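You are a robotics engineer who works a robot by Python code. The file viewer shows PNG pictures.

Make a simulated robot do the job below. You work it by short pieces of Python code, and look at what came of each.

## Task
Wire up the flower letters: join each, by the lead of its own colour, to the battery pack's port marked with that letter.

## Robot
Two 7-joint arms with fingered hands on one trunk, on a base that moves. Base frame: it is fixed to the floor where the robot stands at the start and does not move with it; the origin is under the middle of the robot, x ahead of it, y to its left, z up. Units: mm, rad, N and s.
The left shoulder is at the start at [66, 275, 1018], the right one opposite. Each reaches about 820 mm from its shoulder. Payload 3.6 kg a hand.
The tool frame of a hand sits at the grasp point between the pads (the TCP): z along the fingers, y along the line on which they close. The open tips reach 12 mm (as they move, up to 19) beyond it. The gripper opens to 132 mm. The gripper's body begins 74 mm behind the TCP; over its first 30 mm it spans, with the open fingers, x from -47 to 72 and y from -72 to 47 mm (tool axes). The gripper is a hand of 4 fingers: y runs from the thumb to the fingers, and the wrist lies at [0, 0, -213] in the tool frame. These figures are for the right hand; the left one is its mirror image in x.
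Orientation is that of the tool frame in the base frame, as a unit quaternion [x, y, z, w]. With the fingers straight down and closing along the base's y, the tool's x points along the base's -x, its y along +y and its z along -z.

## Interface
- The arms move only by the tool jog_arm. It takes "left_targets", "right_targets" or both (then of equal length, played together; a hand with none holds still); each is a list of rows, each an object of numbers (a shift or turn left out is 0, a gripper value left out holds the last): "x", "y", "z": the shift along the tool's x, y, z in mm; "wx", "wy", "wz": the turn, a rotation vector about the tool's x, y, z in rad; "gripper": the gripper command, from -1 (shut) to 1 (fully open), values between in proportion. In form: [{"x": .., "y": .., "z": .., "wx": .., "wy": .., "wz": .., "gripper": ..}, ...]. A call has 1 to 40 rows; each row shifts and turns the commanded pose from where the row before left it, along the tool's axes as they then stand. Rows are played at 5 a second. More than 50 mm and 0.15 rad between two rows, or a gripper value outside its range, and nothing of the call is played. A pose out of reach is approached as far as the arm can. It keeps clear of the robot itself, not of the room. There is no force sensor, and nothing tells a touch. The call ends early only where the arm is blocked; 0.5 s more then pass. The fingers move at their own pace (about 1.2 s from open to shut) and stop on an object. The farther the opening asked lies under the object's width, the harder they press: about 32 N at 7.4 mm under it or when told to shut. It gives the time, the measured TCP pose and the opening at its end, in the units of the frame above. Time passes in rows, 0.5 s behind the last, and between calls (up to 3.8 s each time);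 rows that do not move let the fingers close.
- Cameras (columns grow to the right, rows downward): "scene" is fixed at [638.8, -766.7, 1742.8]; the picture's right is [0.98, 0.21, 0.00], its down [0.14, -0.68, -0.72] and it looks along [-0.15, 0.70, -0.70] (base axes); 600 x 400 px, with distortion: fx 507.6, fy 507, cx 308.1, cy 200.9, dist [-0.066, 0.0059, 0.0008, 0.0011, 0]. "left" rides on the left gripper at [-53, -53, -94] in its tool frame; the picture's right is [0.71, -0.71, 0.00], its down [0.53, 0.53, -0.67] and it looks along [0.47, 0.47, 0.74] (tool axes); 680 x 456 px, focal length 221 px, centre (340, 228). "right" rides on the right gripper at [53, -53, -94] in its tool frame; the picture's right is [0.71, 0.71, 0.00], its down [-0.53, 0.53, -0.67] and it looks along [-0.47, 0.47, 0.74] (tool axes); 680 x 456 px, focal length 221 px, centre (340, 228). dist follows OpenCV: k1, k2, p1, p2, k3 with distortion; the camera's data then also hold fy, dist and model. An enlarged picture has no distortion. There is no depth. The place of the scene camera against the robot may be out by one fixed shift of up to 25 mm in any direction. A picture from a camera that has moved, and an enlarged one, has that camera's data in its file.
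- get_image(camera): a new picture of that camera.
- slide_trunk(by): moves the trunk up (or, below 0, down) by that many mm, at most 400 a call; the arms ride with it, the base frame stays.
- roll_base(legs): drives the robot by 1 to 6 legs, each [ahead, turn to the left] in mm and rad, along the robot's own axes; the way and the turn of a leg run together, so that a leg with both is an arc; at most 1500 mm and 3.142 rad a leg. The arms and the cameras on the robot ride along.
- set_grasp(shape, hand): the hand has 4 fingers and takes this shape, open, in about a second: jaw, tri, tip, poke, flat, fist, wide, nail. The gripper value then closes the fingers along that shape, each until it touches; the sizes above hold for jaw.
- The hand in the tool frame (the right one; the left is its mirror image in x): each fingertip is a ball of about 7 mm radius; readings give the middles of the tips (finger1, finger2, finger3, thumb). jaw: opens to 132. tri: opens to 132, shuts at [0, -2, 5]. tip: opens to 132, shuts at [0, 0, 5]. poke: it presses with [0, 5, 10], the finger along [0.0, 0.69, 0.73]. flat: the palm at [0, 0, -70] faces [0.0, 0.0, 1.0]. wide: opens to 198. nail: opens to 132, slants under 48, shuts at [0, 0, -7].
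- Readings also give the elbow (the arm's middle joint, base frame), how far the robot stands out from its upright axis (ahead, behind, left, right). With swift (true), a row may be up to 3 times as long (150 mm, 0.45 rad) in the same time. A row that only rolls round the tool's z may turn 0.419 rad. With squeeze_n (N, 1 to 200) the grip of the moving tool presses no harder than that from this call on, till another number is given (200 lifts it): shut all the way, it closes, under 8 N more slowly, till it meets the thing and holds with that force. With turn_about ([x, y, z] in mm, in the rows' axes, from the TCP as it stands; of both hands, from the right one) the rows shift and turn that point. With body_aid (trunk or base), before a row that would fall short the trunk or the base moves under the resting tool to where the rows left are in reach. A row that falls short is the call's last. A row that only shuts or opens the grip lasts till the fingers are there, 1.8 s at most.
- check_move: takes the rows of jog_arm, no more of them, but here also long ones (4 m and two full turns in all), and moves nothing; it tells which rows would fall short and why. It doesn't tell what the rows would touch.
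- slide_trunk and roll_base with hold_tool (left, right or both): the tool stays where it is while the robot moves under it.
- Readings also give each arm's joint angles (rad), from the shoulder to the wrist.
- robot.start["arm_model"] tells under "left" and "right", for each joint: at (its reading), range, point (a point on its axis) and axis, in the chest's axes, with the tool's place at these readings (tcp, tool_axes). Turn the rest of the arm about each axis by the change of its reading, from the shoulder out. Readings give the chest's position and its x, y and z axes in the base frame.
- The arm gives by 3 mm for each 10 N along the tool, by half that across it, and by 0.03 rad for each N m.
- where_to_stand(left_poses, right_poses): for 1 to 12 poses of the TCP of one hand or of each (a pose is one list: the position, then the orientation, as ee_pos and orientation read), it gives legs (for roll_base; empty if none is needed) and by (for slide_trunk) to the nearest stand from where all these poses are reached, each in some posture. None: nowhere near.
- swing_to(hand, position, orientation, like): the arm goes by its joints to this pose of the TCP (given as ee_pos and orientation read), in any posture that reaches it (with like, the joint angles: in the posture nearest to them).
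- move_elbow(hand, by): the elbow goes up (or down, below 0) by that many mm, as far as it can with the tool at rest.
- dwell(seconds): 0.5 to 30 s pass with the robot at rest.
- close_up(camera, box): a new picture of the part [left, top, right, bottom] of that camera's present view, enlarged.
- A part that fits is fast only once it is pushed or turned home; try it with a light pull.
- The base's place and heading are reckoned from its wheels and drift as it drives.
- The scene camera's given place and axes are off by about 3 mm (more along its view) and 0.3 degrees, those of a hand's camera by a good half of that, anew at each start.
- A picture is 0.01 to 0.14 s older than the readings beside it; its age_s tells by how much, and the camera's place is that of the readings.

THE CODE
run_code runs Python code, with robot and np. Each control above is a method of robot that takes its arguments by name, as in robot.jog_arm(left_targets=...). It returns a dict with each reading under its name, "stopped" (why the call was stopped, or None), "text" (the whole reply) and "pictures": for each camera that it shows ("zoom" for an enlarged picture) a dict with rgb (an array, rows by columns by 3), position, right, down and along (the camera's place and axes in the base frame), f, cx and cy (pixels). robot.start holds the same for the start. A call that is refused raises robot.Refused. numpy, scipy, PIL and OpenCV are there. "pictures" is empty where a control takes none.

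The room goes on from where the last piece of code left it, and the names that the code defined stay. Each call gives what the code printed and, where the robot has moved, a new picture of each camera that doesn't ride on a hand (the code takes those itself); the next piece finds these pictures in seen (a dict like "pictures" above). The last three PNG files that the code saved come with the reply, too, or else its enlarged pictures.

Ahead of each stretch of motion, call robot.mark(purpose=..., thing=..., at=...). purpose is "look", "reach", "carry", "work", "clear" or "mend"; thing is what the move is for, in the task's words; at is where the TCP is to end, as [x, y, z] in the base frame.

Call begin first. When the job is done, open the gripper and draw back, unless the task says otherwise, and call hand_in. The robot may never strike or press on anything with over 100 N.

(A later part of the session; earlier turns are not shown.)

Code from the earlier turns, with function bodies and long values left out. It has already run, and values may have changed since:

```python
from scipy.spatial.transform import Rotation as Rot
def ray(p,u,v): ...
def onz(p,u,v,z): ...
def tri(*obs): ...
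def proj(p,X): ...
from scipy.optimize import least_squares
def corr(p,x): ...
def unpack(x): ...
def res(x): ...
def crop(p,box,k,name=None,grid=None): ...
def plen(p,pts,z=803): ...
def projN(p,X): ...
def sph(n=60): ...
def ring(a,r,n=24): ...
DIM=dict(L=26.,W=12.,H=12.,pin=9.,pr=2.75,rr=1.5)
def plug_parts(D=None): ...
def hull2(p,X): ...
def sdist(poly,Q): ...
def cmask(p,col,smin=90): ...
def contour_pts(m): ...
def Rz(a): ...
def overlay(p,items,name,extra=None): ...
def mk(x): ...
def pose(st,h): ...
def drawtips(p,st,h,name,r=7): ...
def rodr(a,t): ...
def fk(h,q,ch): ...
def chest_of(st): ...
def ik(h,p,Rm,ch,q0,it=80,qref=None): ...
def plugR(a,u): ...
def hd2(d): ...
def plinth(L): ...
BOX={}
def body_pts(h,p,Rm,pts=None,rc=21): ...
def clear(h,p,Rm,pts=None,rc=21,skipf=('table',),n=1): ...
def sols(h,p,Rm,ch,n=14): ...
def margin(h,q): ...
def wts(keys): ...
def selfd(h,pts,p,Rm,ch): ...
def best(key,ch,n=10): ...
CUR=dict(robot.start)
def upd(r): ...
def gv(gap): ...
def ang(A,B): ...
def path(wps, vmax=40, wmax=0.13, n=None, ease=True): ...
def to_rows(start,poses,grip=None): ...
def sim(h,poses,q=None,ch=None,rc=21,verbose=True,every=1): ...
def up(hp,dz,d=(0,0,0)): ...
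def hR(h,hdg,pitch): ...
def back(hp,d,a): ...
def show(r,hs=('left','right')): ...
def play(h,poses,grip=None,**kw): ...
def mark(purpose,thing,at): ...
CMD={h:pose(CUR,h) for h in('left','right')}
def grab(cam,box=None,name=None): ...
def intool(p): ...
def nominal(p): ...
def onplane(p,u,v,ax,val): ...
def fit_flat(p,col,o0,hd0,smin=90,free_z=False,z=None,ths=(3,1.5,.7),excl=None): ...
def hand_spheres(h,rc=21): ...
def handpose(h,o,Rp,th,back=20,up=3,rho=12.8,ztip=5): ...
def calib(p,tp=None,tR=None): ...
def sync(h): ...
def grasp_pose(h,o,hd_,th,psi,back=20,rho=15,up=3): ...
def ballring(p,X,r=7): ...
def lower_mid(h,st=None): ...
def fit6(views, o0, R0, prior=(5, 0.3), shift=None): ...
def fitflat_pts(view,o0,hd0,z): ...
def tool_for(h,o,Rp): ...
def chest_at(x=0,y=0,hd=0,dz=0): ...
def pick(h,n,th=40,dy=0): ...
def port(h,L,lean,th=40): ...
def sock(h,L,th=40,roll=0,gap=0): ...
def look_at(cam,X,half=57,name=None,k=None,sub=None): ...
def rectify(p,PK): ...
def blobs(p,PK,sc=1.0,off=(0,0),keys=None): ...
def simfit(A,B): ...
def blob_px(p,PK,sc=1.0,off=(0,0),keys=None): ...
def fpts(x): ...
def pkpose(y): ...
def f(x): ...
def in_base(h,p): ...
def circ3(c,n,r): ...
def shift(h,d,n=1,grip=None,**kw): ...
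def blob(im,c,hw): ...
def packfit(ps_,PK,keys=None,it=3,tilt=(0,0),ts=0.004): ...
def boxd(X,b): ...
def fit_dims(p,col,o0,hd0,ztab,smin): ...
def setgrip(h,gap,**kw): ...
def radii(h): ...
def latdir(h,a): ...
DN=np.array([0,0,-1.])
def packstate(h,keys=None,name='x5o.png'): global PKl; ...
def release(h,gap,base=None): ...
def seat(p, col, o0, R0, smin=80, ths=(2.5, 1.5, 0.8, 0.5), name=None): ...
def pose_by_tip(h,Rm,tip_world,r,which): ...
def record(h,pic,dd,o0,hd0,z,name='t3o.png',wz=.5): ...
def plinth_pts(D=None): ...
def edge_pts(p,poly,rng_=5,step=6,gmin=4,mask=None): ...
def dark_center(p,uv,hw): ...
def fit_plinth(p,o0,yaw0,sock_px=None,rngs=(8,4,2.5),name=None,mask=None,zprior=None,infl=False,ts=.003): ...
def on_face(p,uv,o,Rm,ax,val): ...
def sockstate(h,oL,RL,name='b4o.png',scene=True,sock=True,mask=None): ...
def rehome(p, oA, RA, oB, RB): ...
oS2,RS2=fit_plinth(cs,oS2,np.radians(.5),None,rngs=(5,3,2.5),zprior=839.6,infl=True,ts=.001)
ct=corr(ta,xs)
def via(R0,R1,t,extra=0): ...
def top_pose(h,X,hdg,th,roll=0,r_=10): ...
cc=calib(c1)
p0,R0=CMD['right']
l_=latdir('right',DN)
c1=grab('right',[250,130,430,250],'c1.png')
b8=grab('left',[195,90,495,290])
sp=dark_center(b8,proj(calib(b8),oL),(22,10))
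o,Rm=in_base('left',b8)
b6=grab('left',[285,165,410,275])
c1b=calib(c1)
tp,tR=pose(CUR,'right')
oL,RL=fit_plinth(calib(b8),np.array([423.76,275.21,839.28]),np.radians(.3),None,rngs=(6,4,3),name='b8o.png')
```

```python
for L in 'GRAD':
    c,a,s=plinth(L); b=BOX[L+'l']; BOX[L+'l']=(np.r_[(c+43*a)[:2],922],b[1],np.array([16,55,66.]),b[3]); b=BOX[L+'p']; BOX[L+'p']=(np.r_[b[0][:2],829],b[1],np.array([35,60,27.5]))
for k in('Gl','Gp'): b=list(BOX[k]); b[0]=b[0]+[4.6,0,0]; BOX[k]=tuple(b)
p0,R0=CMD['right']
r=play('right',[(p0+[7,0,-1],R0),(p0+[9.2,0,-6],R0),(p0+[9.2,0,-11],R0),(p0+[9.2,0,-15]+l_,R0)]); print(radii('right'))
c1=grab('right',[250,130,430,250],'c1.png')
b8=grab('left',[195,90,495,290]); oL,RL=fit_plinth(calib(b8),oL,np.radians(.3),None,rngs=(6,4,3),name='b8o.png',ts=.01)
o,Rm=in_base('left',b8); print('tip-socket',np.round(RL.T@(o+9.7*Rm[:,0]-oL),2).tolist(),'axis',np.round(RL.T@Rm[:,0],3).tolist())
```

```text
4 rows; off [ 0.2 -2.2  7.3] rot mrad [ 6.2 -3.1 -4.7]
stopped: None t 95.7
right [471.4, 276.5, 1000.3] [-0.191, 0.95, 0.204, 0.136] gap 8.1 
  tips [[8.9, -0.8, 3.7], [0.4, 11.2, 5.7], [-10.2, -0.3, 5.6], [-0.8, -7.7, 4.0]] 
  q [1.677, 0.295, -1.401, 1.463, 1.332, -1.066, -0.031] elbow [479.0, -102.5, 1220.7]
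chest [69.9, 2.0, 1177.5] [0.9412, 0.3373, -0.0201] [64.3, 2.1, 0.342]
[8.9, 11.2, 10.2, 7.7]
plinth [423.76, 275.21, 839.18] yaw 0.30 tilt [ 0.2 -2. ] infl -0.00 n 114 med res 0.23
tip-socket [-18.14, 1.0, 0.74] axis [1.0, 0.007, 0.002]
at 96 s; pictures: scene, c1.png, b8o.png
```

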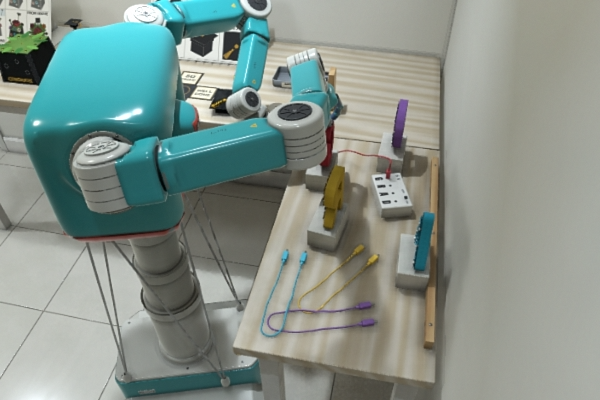

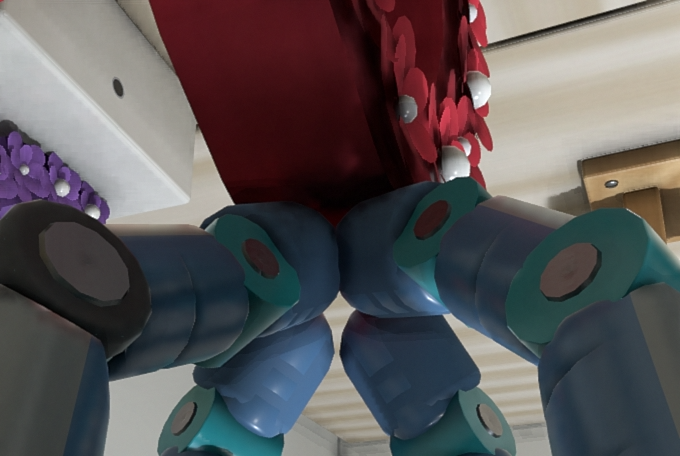

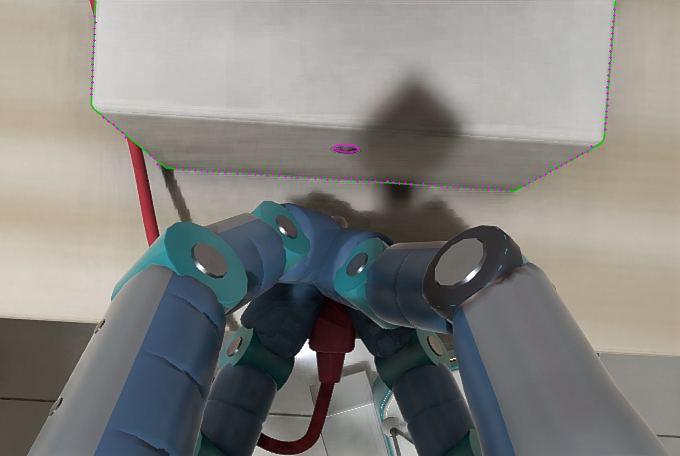

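```python
mark('work','red lead, second plug, into the G',CMD['left'][0]+27*RL[:,0])
p0,R0=CMD['left']; d=RL@np.array([15.5,-1.15,-.65]); pr,Rr=CMD['right']
pl=[(p0+d*[.5,.8,.8],R0),(p0+d*[.85,1,1],R0),(p0+d,R0)]; prs=[(pr+[0,0,-1.3],Rr)]*3
def play2(pl,prs,gl=None,gr=None,**kw):
    r=upd(robot.jog_arm(left_targets=to_rows(CMD['left'],pl,gl),right_targets=to_rows(CMD['right'],prs,gr),**kw))
    if r['stopped']: sync('left'); sync('right'); print(r['text'])
    else: CMD['left']=pl[-1]; CMD['right']=prs[-1]
    for h,P in(('left',pl),('right',prs)): print(h,'off',pose(CUR,h)[0]-P[-1][0])
    show(r); return r
r=play2(pl,prs)
def sockstate(h,oL,RL,name='b4o.png',mask=None,rngs=(8,5,4,3)):
    a4=grab(h,[185,90,495,298]); ca=calib(a4)
    oL,RL=fit_plinth(ca,oL,np.arctan2(RL[1,0],RL[0,0]),None,rngs=rngs,mask=mask,name='b8o.png')
    o,Rm=in_base(h,a4); print('hand cam: nominal tip-socket',np.round(RL.T@(o+9.7*Rm[:,0]-oL),2).tolist(),'axis',np.round(RL.T@Rm[:,0],3).tolist())
    a6=grab(h,[280,165,405,275]); overlay(calib(a6),[(o,Rm,DIM)],name,[circ3(oL,RL[:,0],3.3)])
    return oL,RL,RL.T@(o-oL),RL.T@Rm
oL,RL,rel,Rrel=sockstate('left',oL,RL)
```

```text
left off [ 0.7 -1.1 -0.6]
right off [ 0.1 -1.5 10. ]
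stopped: None t 97.5
left [404.3, 273.7, 852.1] [-0.391, 0.855, -0.126, 0.316] gap 5.2 
  tips [[-5.9, 0.4, 4.3], [0.1, 12.5, 5.3], [13.0, 0.4, 4.9], [0.3, -2.6, 2.7]] 
  q [1.325, 0.852, -1.84, 2.258, 0.304, -1.19, -2.077] elbow [213.7, 517.4, 1156.6]
right [471.3, 277.2, 1001.7] [-0.191, 0.951, 0.205, 0.134] gap 6.8 
  tips [[10.7, 0.5, 5.1], [0.4, 11.2, 5.7], [-10.2, -0.3, 5.6], [-0.3, -9.1, 5.1]] 
  q [1.679, 0.291, -1.398, 1.457, 1.335, -1.068, -0.033] elbow [477.0, -101.0, 1223.8]
chest [69.4, 1.7, 1177.5] [0.9412, 0.3372, -0.0196] [64.3, 2.1, 0.342]
plinth [424.34, 274.54, 839.06] yaw 0.25 tilt [-0.1  0.1] infl 0.00 n 106 med res 0.23
hand cam: nominal tip-socket [-2.44, -0.67, -0.3] axis [1.0, 0.007, 0.003]
at 98 s; pictures: scene, b8o.png, b4o.png
```

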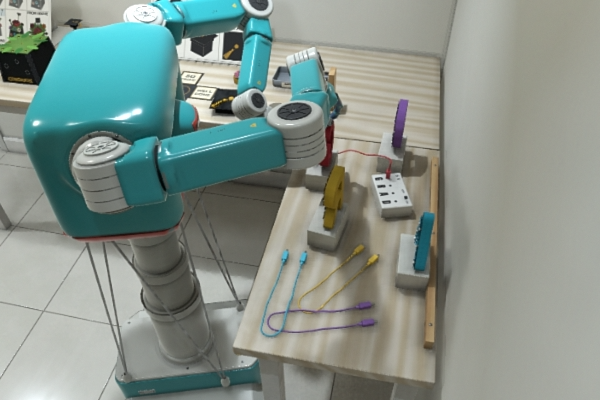

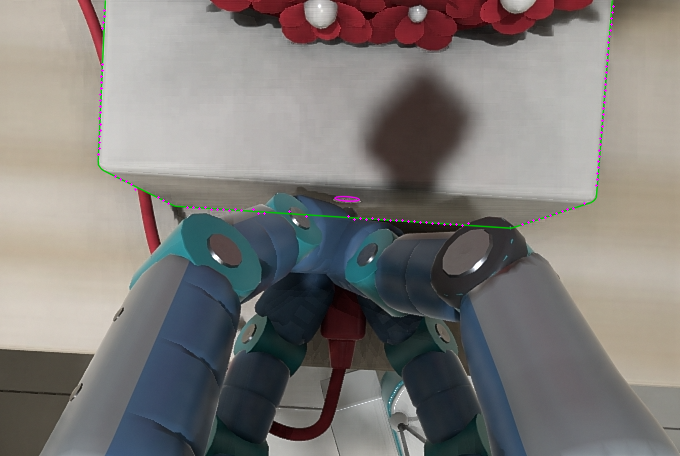

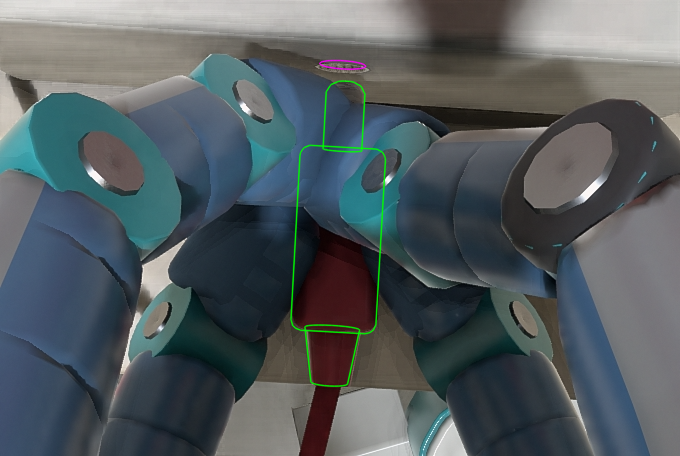

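```python
a_=RL[:,0]; lat=latdir('left',a_); p0,R0=CMD['left']; c=RL@np.array([0,.55,.2])
r=play('left',[(p0+c+a_*1.5,R0),(p0+c+a_*5,R0),(p0+c+a_*8.5+.4*lat,R0),(p0+c+a_*11.5+.8*lat,R0),(p0+c+a_*13.5+1.0*lat,R0)]); print(radii('left'))
oL,RL,rel,Rrel=sockstate('left',oL,RL)
c4=grab('right',[380,0,493,76],'c4.png')
```

```text
5 rows; off [-4.  -0.2  1.1] rot mrad [-2.7  6.   0.2]
stopped: None t 99.0
left [413.1, 275.3, 853.0] [-0.392, 0.856, -0.125, 0.314] gap 5.3 
  tips [[-5.8, -0.2, 3.7], [0.1, 12.5, 5.3], [13.0, 0.4, 4.9], [0.1, -1.9, 2.2]] 
  q [1.337, 0.846, -1.834, 2.227, 0.333, -1.162, -2.091] elbow [215.3, 514.4, 1159.1]
chest [68.2, 1.9, 1176.9] [0.9413, 0.3372, -0.0185] [64.3, 2.1, 0.342]
[5.8, 12.5, 13.0, 1.9]
plinth [423.8, 275.51, 839.89] yaw -0.42 tilt [-0.  -0.7] infl -0.00 n 78 med res 0.24
hand cam: nominal tip-socket [6.84, 0.02, -0.33] axis [1.0, 0.019, -0.003]
at 99 s; pictures: scene, b8o.png, b4o.png, c4.png
```

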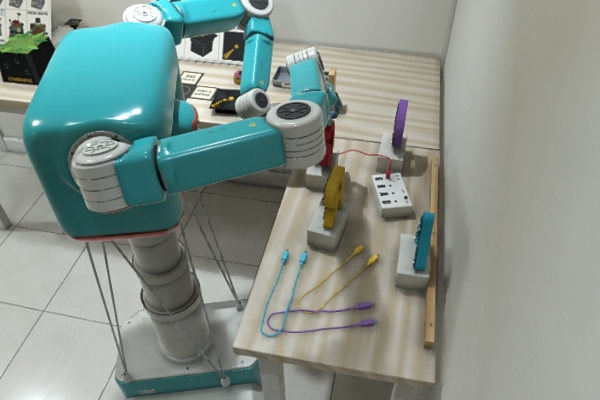

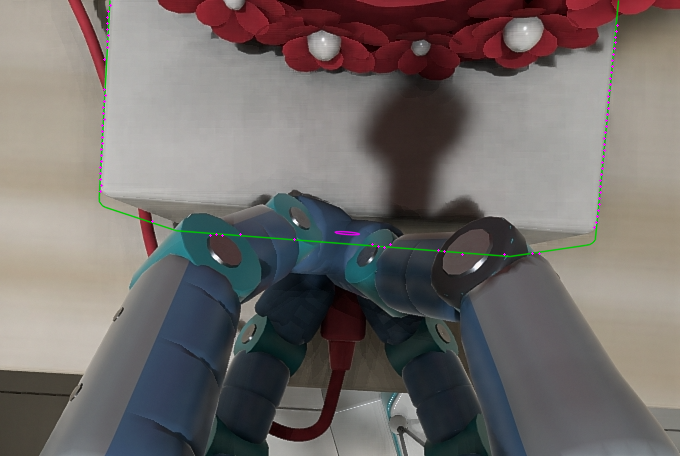

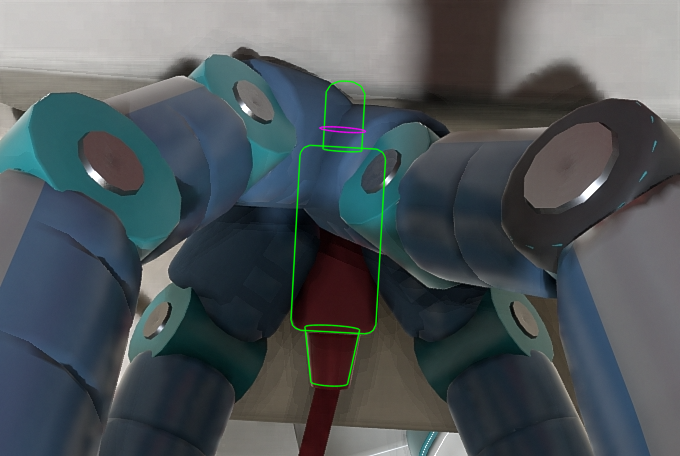

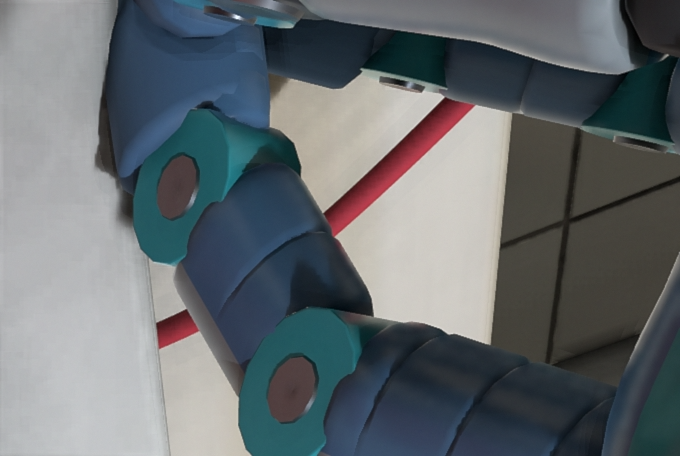

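```python
p0,R0=CMD['left']; p1=p0-4.0*a_-1.0*lat
r=play('left',[(p1,R0),(p1,R0),(p1,R0),(p1,R0)],-1,squeeze_n=1.5); print(radii('left'))
oL,RL,rel,Rrel=sockstate('left',oL+2*a_,RL,'b3o.png',rngs=(5,4,3))
r=shift('left',-6.5*a_,3); print(radii('left'))
oL,RL,rel,Rrel=sockstate('left',oL,RL,rngs=(6,4,3))
```

```text
4 rows; off [-0.5 -0.  -0.1] rot mrad [-1.9  0.7 -2.6]
stopped: None t 100.3
left [412.6, 275.4, 852.8] [-0.39, 0.855, -0.126, 0.316] gap 4.0 
  tips [[-7.1, 0.0, 4.8], [0.1, 15.5, 5.8], [15.0, 0.2, 6.0], [-0.1, -5.6, 4.7]] 
  q [1.333, 0.848, -1.836, 2.232, 0.323, -1.164, -2.089] elbow [216.3, 513.1, 1160.8]
chest [69.0, 2.3, 1177.1] [0.9412, 0.3372, -0.0192] [64.3, 2.1, 0.342]
[7.1, 15.5, 15.0, 5.6]
plinth [426.73, 275.52, 839.98] yaw -0.41 tilt [-0.  -0.9] infl 0.00 n 83 med res 0.25
hand cam: nominal tip-socket [3.47, 0.05, -0.51] axis [1.0, 0.016, 0.003]
3 rows; off [-0.3 -0.4  0.4] rot mrad [0. 0. 0.]
stopped: None t 101.3
left [406.3, 275.0, 853.3] [-0.391, 0.855, -0.125, 0.317] gap 5.0 
  tips [[-7.7, 0.6, 6.1], [0.1, 15.5, 5.8], [15.0, 0.2, 6.0], [-0.3, -6.0, 5.6]] 
  q [1.328, 0.853, -1.84, 2.251, 0.309, -1.18, -2.082] elbow [214.4, 515.2, 1158.5]
chest [69.5, 2.4, 1177.1] [0.9412, 0.3372, -0.0197] [64.3, 2.1, 0.342]
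[7.7, 15.5, 15.0, 6.0]
plinth [425.37, 274.95, 839.95] yaw 0.02 tilt [-0.1 -1. ] infl -0.00 n 80 med res 0.29
hand cam: nominal tip-socket [-1.45, 0.27, 0.03] axis [1.0, 0.012, 0.003]
at 101 s; pictures: scene, b3o.png, b8o.png, b4o.png
```

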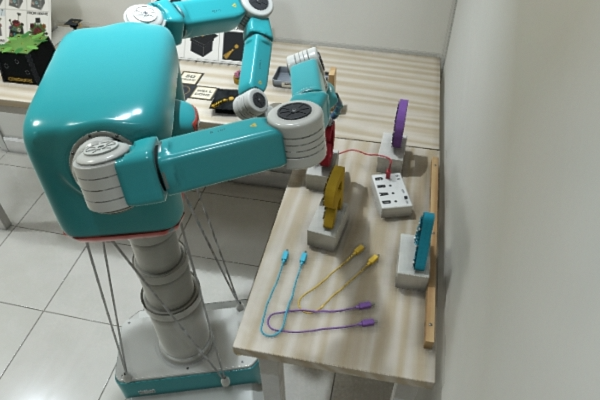

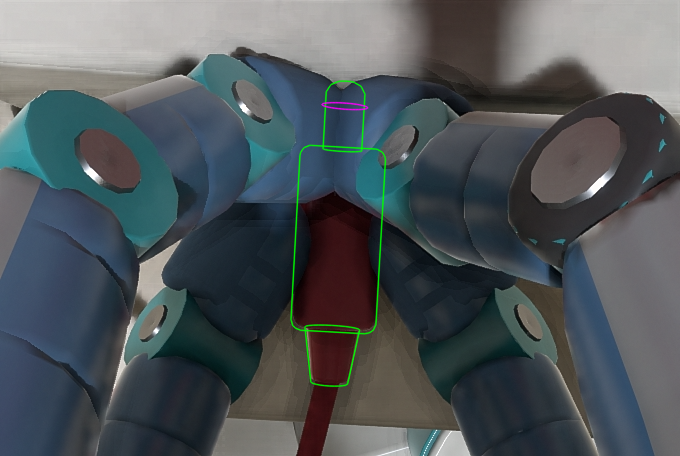

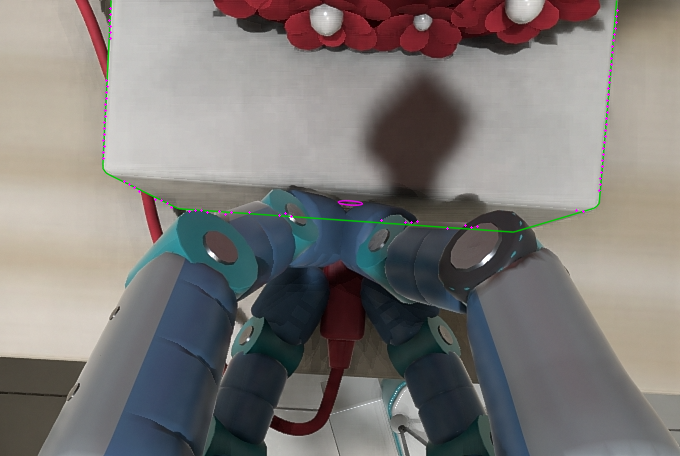

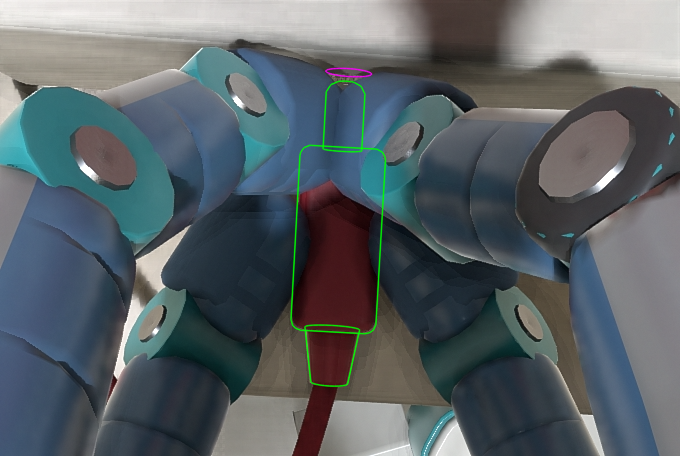

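```python
def lower_tool(h): T=np.array(CUR[h+'_fingertips']); return (T[1]+T[2])/2
def pivot(P,ctool,axis,deg):
    c=P[0]+P[1]@ctool; M=Rot.from_rotvec(np.asarray(axis)*np.radians(deg)).as_matrix(); return c+M@(P[0]-c),M@P[1]
p0,R0=CMD['left']; pin_=(p0+6.3*a_+RL@[0,-.2,0],R0)
ct_=lower_tool('left'); ps=[pivot(pin_,ct_,RL[:,1],-d_) for d_ in(3,9,15,21,27,31,33,30,28)]
print(np.degrees(np.arcsin(-ps[-1][1][2,2])))
q,w=sim('left',ps,rc=10,every=3)
t_=robot.check_move(left_targets=to_rows(CMD['left'],[pin_]+ps+[back(ps[-1],-10,a_)]))['text']; print(t_)
```

```text
22.18080187125128
0 [412.3 275.2 853.1] err 0.000 mar 0.27 self 121 elb [ 212.  515. 1149.] (-6.0, 'Gp', 'finger') [1.3, 0.85, -1.84, 2.24, 0.23, -1.19, -2.06]
3 [408.5 275.2 853.8] err 0.000 mar 0.27 self 80 elb [ 188.  519. 1098.] (-0.8, 'Gp', 'finger') [1.12, 0.83, -1.89, 2.24, -0.29, -1.35, -1.93]
6 [405.9 275.2 853.5] err 0.000 mar 0.34 self 63 elb [ 175.  514. 1066.] (3.2, 'Gp', 'finger') [1.01, 0.8, -1.93, 2.17, -0.61, -1.44, -1.86]
8 [407.  275.2 853.7] err 0.000 mar 0.31 self 69 elb [ 180.  517. 1078.] (1.6, 'Gp', 'finger') [1.05, 0.81, -1.91, 2.21, -0.48, -1.4, -1.89]
every row is in reach
left fingertips at the last pose, as now bent (base frame): [[425.0, 281.0, 856.0], [419.0, 285.0, 841.0], [420.0, 264.0, 842.0], [424.0, 271.0, 856.0]]
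at 101 s; pictures: scene
```

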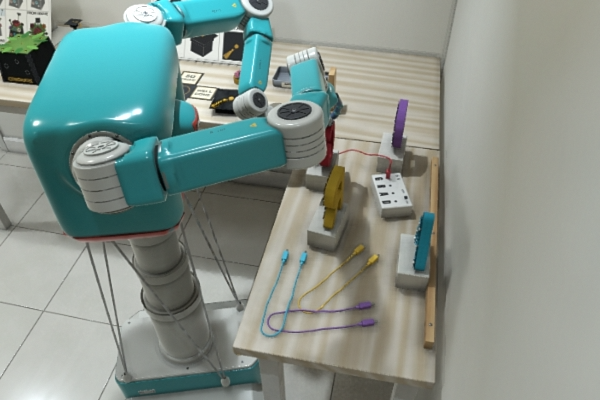

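```python
r=play('left',[(p0,R0),(p0+3*a_,R0),pin_],-1,squeeze_n=10); print(radii('left'))
oL,RL,rel,Rrel=sockstate('left',oL,RL,'b3o.png',rngs=(5,4,3))
r=play('left',[pin_,pin_,pin_]+ps,-1,squeeze_n=1.5); print(radii('left'))
oL,RL,rel,Rrel=sockstate('left',oL,RL,rngs=(8,6,4,3))
b6=grab('left',[285,175,399,251],'b6.png')
```

```text
3 rows; off [-1.4 -0.5  0.9] rot mrad [-2.2  3.7  1.2]
stopped: None t 102.4
left [411.5, 274.7, 853.8] [-0.392, 0.855, -0.125, 0.315] gap 5.1 
  tips [[-6.6, -0.5, 4.4], [-0.4, 14.0, 4.7], [13.8, 0.1, 5.0], [-0.2, -3.2, 3.3]] 
  q [1.335, 0.848, -1.834, 2.236, 0.326, -1.169, -2.087] elbow [215.7, 513.8, 1157.2]
chest [69.3, 2.5, 1177.1] [0.9412, 0.3372, -0.0195] [64.3, 2.1, 0.342]
[6.6, 14.0, 13.8, 3.2]
plinth [426.15, 275.0, 840.14] yaw -0.29 tilt [-0. -1.] infl -0.00 n 79 med res 0.23
hand cam: nominal tip-socket [2.92, -0.08, 0.27] axis [1.0, 0.018, -0.001]
12 rows; off [-0.9 -0.8 -1.1] rot mrad [1.6 2.4 2.9]
stopped: None t 105.2
left [406.1, 274.4, 852.6] [-0.35, 0.753, -0.214, 0.514] gap 5.5 
  tips [[-8.0, 0.3, 6.6], [-0.5, 14.7, 6.2], [15.4, 0.2, 6.4], [0.5, -6.2, 5.0]] 
  q [1.051, 0.813, -1.909, 2.213, -0.482, -1.408, -1.901] elbow [180.7, 521.2, 1075.8]
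chest [69.8, 2.3, 1177.3] [0.9412, 0.3372, -0.0199] [64.3, 2.1, 0.342]
[8.0, 14.7, 15.4, 6.2]
plinth [424.2, 275.03, 838.37] yaw -0.38 tilt [-0.8 -0.5] infl 0.00 n 85 med res 0.25
hand cam: nominal tip-socket [3.71, -0.33, 10.68] axis [0.882, 0.019, 0.471]
at 105 s; pictures: scene, b8o.png, b4o.png, b6.png
```

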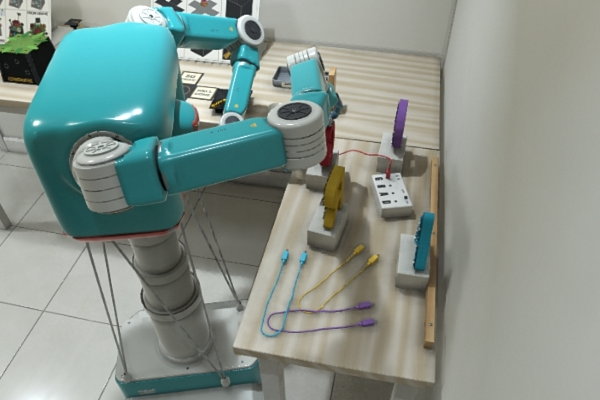

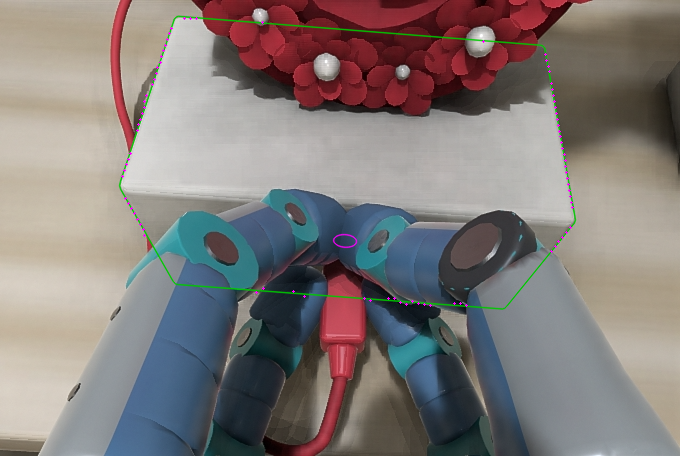

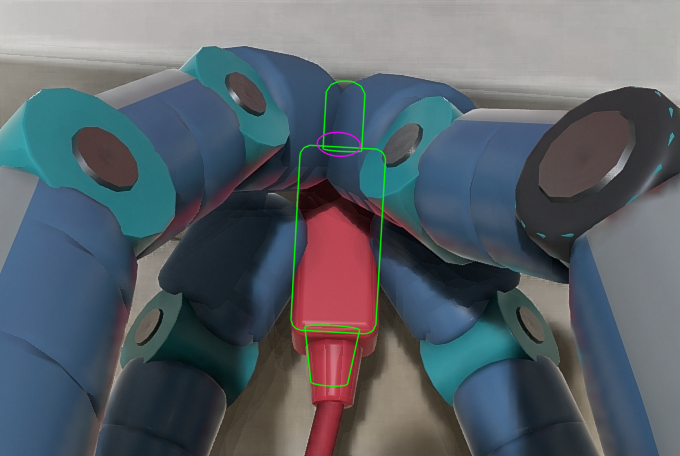

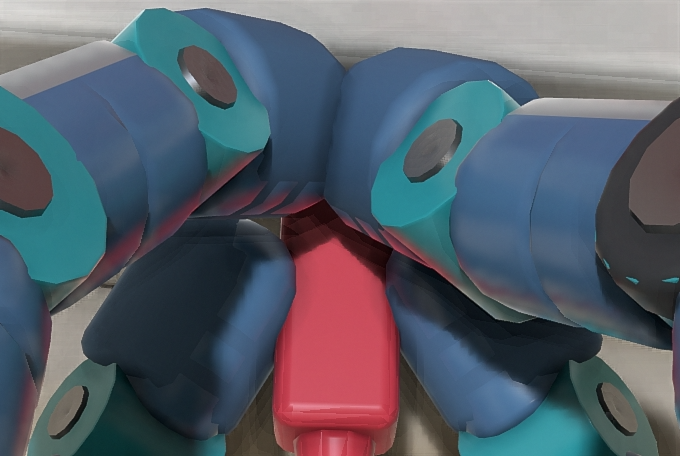

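```python
b9=grab('left',[290,205,404,281]); b7=crop(b9,(220,0,440,456),2.3,'b7.png')
def proj_plug_edges(p,o,Rm,name):
    r=1.5*(1-.707); E=[np.array([[-26+r,-5,6-r],[-26+r,5,6-r]])]
    overlay(p,[(o,Rm,DIM)],name,[o+e@Rm.T for e in E]+[circ3(oL,RL[:,0],3.3)])
proj_plug_edges(calib(b7),oL-6*RL[:,0],RL,'b7o.png')
```

```text
at 105 s; pictures: b7.png, b7o.png
```

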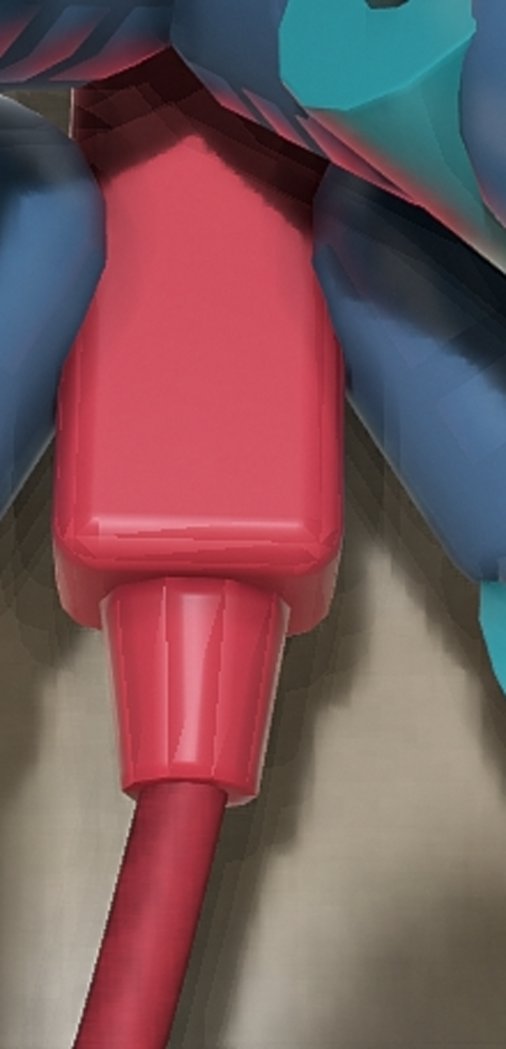

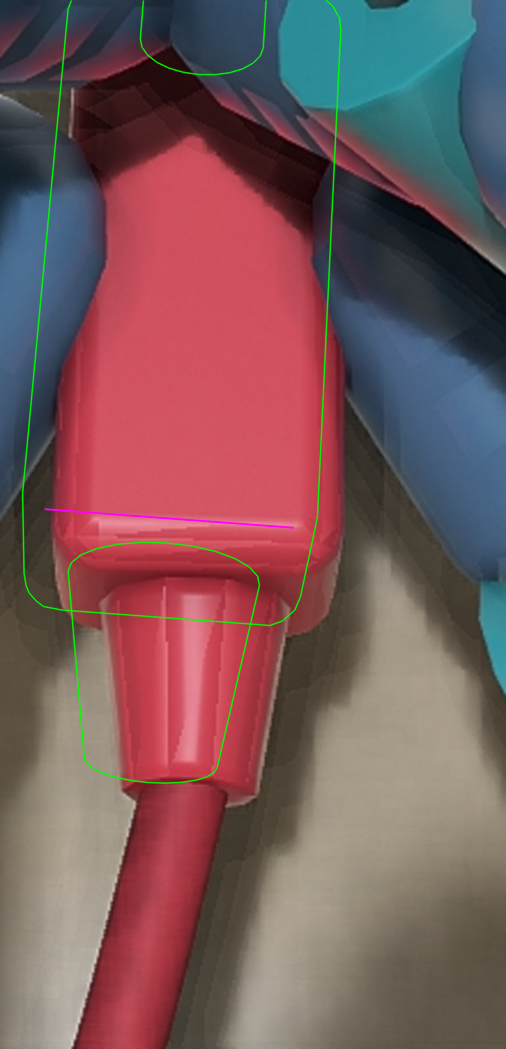

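```python
p_=calib(b7); pp=plug_parts()
body=np.array([(72,110),(57,440),(53,520),(55,580),(63,612),(80,625),(300,634),(325,622),(338,570),(343,500),(344,400)],float)
cone=np.array([(101,600),(110,700),(122,785),(291,610),(275,700),(259,792),(135,800),(240,805)],float)
conetop=np.array([(170,578),(225,579)],float)
def f(x):
    Rm=RL@Rot.from_rotvec(x[3:6]).as_matrix(); o=oL+RL@x[:3]; sc_=np.dot(o-p_['position'],p_['along'])/p_['f']
    tip=RL.T@(o+8.5*Rm[:,0]-oL)
    return np.r_[sdist(hull2(p_,o+pp['body']@Rm.T),body)*sc_/.08,sdist(hull2(p_,o+pp['cone']@Rm.T),cone)*sc_/.1,sdist(hull2(p_,o+pp['cone']@Rm.T),conetop)*sc_/.15,tip[1:]/.4]
s=least_squares(f,np.r_[-6.5,0,0,0,0,0.],x_scale=[1,1,1,.05,.05,.05],jac='3-point'); x=s.x
print(x[:3],'roll,pitch(+down),yaw',np.degrees(x[3:]),s.cost)
o5=oL+RL@x[:3]; R5=RL@Rot.from_rotvec(x[3:6]).as_matrix(); proj_plug_edges(p_,o5,R5,'b7o.png')
tp,tR=b7['tp'],b7['tR']; print('tips in plug frame',(np.array([tp+tR@t for t in b7['tips']])-o5)@R5,'in socket frame',(np.array([tp+tR@t for t in b7['tips']])-oL)@RL)
```

```text
[-6.3 -0.5 -0.2] roll,pitch(+down),yaw [-1.8 -5.   2.1] 10.10015557489487
tips in plug frame [[ -2.3   5.8  17.2]
 [ -9.9  10.4   3.6]
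 [ -9.5 -11.1   2.7]
 [ -4.1  -4.9  16.7]] in socket frame [[-10.3   5.7  16.5]
 [-16.8   9.6   2.2]
 [-15.7 -11.9   2. ]
 [-11.6  -5.   16.2]]
at 105 s; pictures: b7o.png
```

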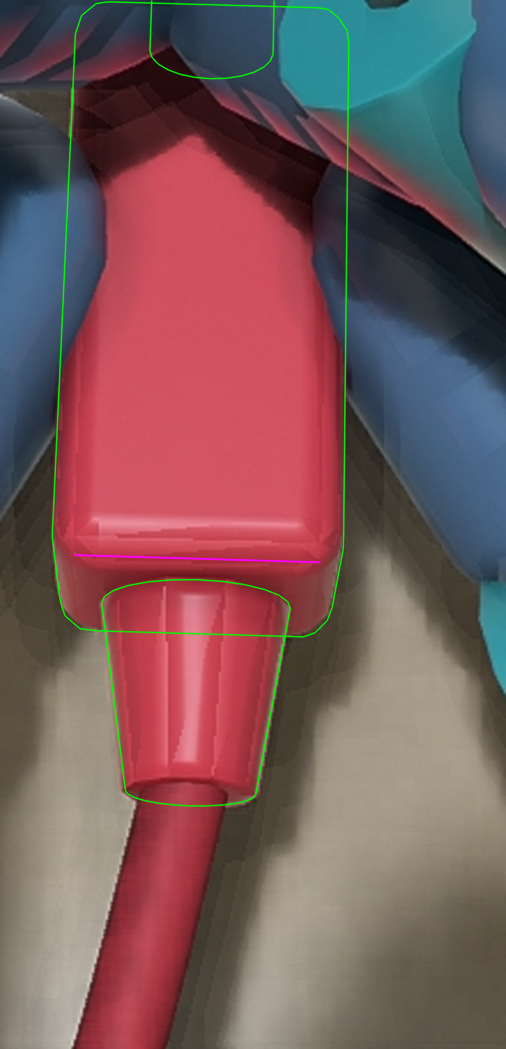

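```python
P=CMD['left']; ct_=lower_tool('left')
ps=[pivot(P,ct_,RL[:,1],-d_) for d_ in(4,9)]
P1=ps[-1]; tipw=o5+8*R5[:,0]
def rot_about(P,c,M): return c+M@(P[0]-c),M@P[1]
M=Rot.from_rotvec(RL@np.radians([0,5,-1.5])).as_matrix()
P2=rot_about(P1,tipw-(pose(CUR,'left')[0]-P[0]),M); P2=(P2[0]+RL@[0,.1,-.6],P2[1])
push=[(P2[0]+a_*d_+[0,0,-.04*d_],P2[1]) for d_ in(3,6,9)]
t_=robot.check_move(left_targets=to_rows(CMD['left'],ps+[P2]+push))['text']; print(t_); assert t_.startswith('every')
r=play('left',ps,-1,squeeze_n=1.5)
r=play('left',[P1,P1,P1,P2]+push,-1,squeeze_n=18); print(radii('left'))
oL,RL,rel,Rrel=sockstate('left',oL,RL,rngs=(8,6,4,3))
def rearfit(h,col,oL,RL,smin=80,name='b7o.png',a0=-3):
    b9=grab(h,[283,195,397,285]); p_=calib(b9); x=seat(p_,col,oL-0*RL[:,0],RL,smin=smin,ths=(4,2.5,1.5,.8,.5),name=name); return x
b9=grab('left',[290,205,404,281]); b7=crop(b9,(220,0,440,456),2.3); proj_plug_edges(calib(b7),oL-.5*RL[:,0],RL,'b7o.png')
```

```text
every row is in reach
left fingertips at the last pose, as now bent (base frame): [[424.0, 282.0, 857.0], [418.0, 286.0, 841.0], [419.0, 265.0, 842.0], [422.0, 272.0, 856.0]]
2 rows; off [ 0.1 -0.2 -1. ] rot mrad [-3.   0.5  2.4]
stopped: None t 106.1
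left [405.2, 275.0, 852.2] [-0.333, 0.709, -0.243, 0.571] gap 5.5 
  tips [[-8.0, 0.3, 6.6], [-0.3, 15.4, 6.4], [15.4, 0.2, 6.4], [0.5, -6.2, 5.0]] 
  q [0.974, 0.782, -1.936, 2.136, -0.712, -1.466, -1.838] elbow [171.3, 513.7, 1054.5]
chest [69.8, 2.4, 1177.3] [0.9412, 0.3372, -0.0198] [64.3, 2.1, 0.342]
7 rows; off [-3.7 -0.4 -0.3] rot mrad [-2.9  9.7 -0.3]
stopped: None t 107.9
left [411.6, 275.5, 853.8] [-0.334, 0.741, -0.235, 0.533] gap 5.2 
  tips [[-7.0, 0.2, 4.8], [-0.5, 14.1, 4.5], [11.9, 0.6, 5.0], [-0.4, -0.1, 2.0]] 
  q [1.035, 0.817, -1.92, 2.175, -0.576, -1.379, -1.869] elbow [176.6, 518.1, 1073.8]
chest [69.8, 3.3, 1177.0] [0.9412, 0.3372, -0.0193] [64.3, 2.1, 0.342]
[7.0, 14.1, 11.9, 0.4]
plinth [424.38, 275.55, 838.61] yaw -0.21 tilt [-2.2 -0.8] infl -0.00 n 84 med res 0.25
hand cam: nominal tip-socket [9.21, -0.42, 13.01] axis [0.851, -0.006, 0.524]
at 108 s; pictures: scene, b8o.png, b4o.png, b7o.png
```

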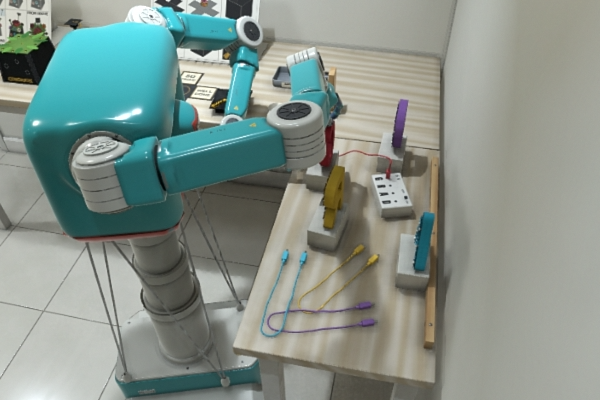

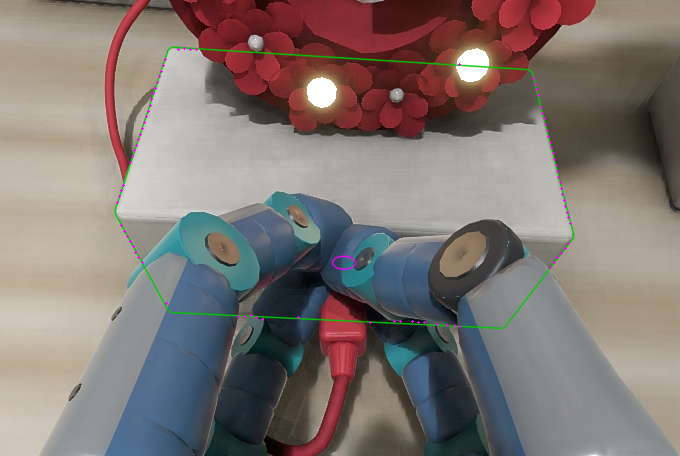

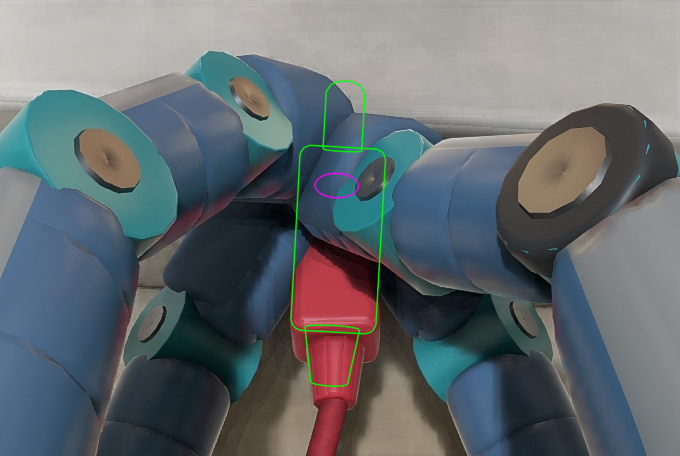

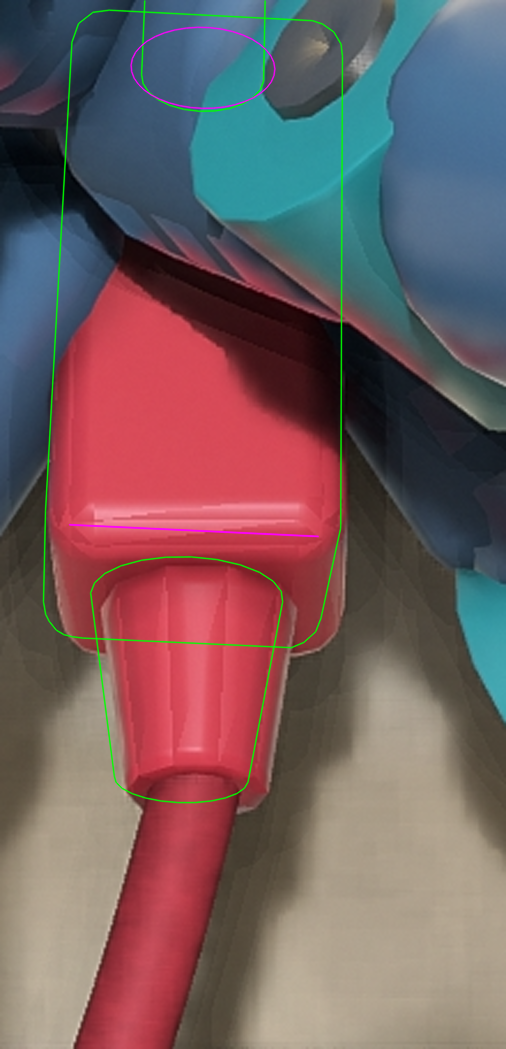

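```python
P=CMD['left']
r=play('left',[back(P,-1.5,a_),back(P,2,a_),back(P,5.2,a_)]); print(radii('left'))
oL,RL,rel,Rrel=sockstate('left',oL,RL,rngs=(8,6,4,3))
b9=grab('left',[290,205,404,281]); b7=crop(b9,(220,0,440,456),2.3); proj_plug_edges(calib(b7),oL-.5*RL[:,0],RL,'b7o.png')
```

```text
3 rows; off [ 1.7 -0.4 -0.1] rot mrad [ 0.8  3.3 -1.2]
stopped: None t 108.6
left [411.8, 275.5, 854.0] [-0.332, 0.74, -0.235, 0.536] gap 5.2 
  tips [[-7.0, 0.2, 4.8], [-0.5, 14.1, 4.5], [11.9, 0.6, 5.0], [-0.4, -0.1, 2.0]] 
  q [1.031, 0.815, -1.92, 2.173, -0.586, -1.386, -1.871] elbow [173.0, 519.1, 1072.7]
chest [70.0, 1.9, 1177.2] [0.9412, 0.3372, -0.02] [64.3, 2.1, 0.342]
[7.0, 14.1, 11.9, 0.4]
plinth [424.22, 275.63, 838.68] yaw -0.42 tilt [-1.7 -0.9] infl -0.00 n 78 med res 0.26
hand cam: nominal tip-socket [9.58, -0.48, 13.27] axis [0.848, -0.005, 0.53]
at 109 s; pictures: scene, b8o.png, b4o.png, b7o.png
```

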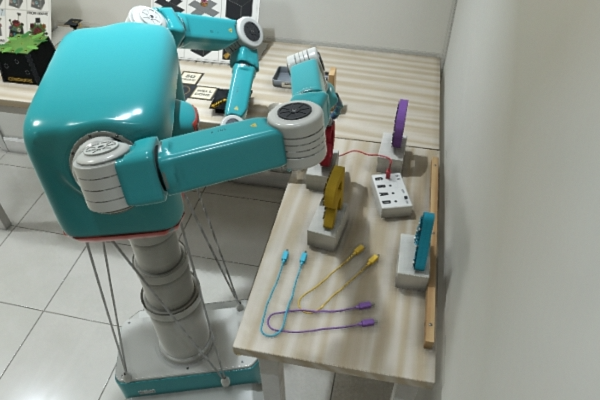

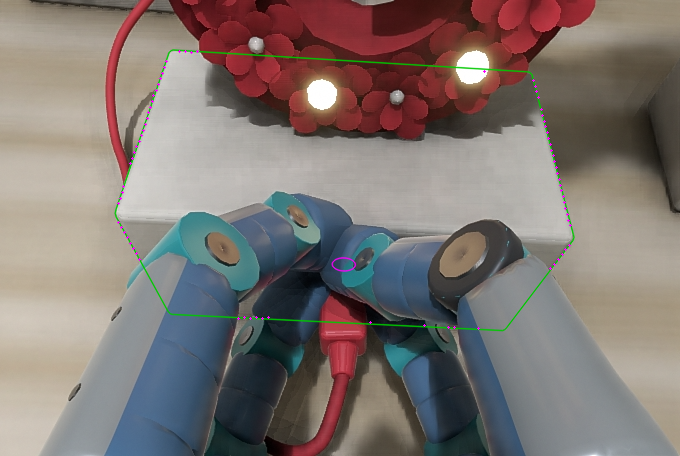

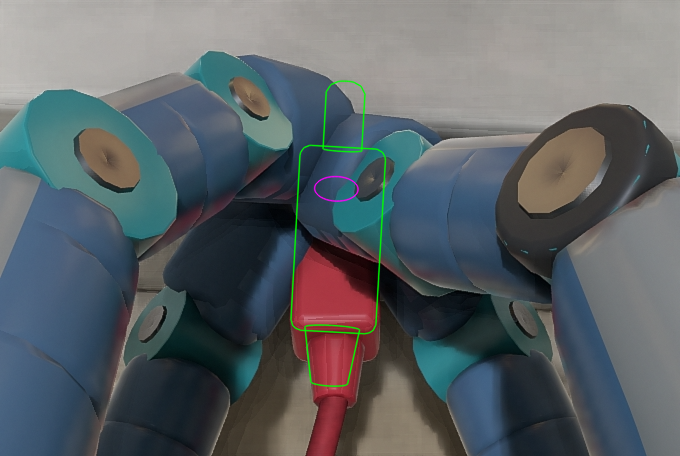

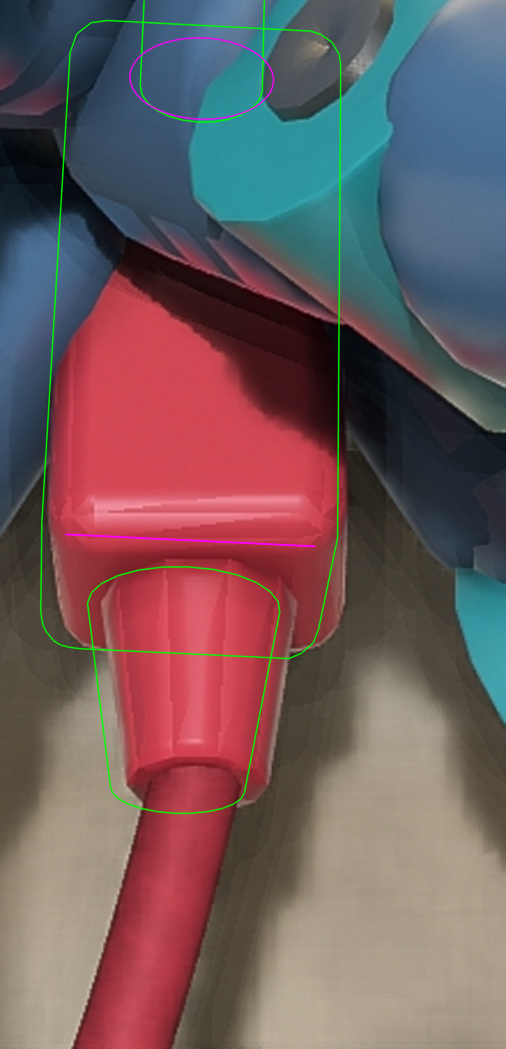

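```python
names=['upd','show','pose','sync','play','play2','shift','setgrip','release','radii','gv','mark','path','to_rows','sim','clear','hR','handpose','grasp_pose','pose_by_tip','top_pose','pivot','rot_about','lower_mid','lower_tool','up','back','via','plugR','hd2','pick','port','sock','grab','look_at','crop','save','calib','corr','onz','on_face','tri','proj','projN','overlay','circ3','ballring','fit_flat','fitflat_pts','fit6','record','in_base','tool_for','seat','packfit','packstate','fit_plinth','sockstate','proj_plug_edges','latdir','cmask','fk','ik','sols','best','chest_at','chest_of']
print('a_',a_,'CMD-left',CMD['left'][0],'cur',pose(CUR,'left')[0],'radii',radii('left'))
mark('clear','red lead plug in G socket',CMD['left'][0]+1.3*a_)
r=shift('left',1.3*a_,squeeze_n=1.5)
print(radii('left'))
release('left',30)
p=grab('left',None,'c1.png')
```

```text
a_ [ 1.  0. -0.] CMD-left [410.1 275.9 854.1] cur [411.8 275.5 854. ] radii [7.0, 14.1, 11.9, 0.4]
1 rows; off [-0.3 -0.5 -0.5] rot mrad [ 2.7 -1.2 -1.1]
stopped: None t 109.3
left [411.1, 275.4, 853.6] [-0.331, 0.739, -0.235, 0.538] gap 4.8 
  tips [[-8.1, 0.1, 4.7], [-0.2, 15.3, 6.3], [11.9, 0.6, 5.0], [-0.8, -2.2, 2.5]] 
  q [1.03, 0.813, -1.922, 2.173, -0.59, -1.388, -1.869] elbow [175.1, 519.8, 1072.2]
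chest [69.7, 1.9, 1177.2] [0.9412, 0.3372, -0.0198] [64.3, 2.1, 0.342]
[8.1, 15.3, 11.9, 2.3]
1 rows; off [-0.8 -1.3 -0.4] rot mrad [2.5 1.4 1. ]
stopped: None t 110.4
left [410.6, 274.6, 853.7] [-0.332, 0.739, -0.234, 0.537] gap 31.1 
  tips [[-21.4, 0.6, 5.1], [0.2, 22.9, 5.0], [22.6, -0.1, 5.5], [0.6, -21.9, 4.6]] 
  q [1.028, 0.813, -1.922, 2.173, -0.59, -1.388, -1.869] elbow [175.1, 519.8, 1072.2]
chest [69.7, 1.8, 1177.2] [0.9412, 0.3373, -0.0198] [64.3, 2.1, 0.342]
radii [21.4, 22.9, 22.6, 21.9]
at 110 s; pictures: scene, c1.png
```

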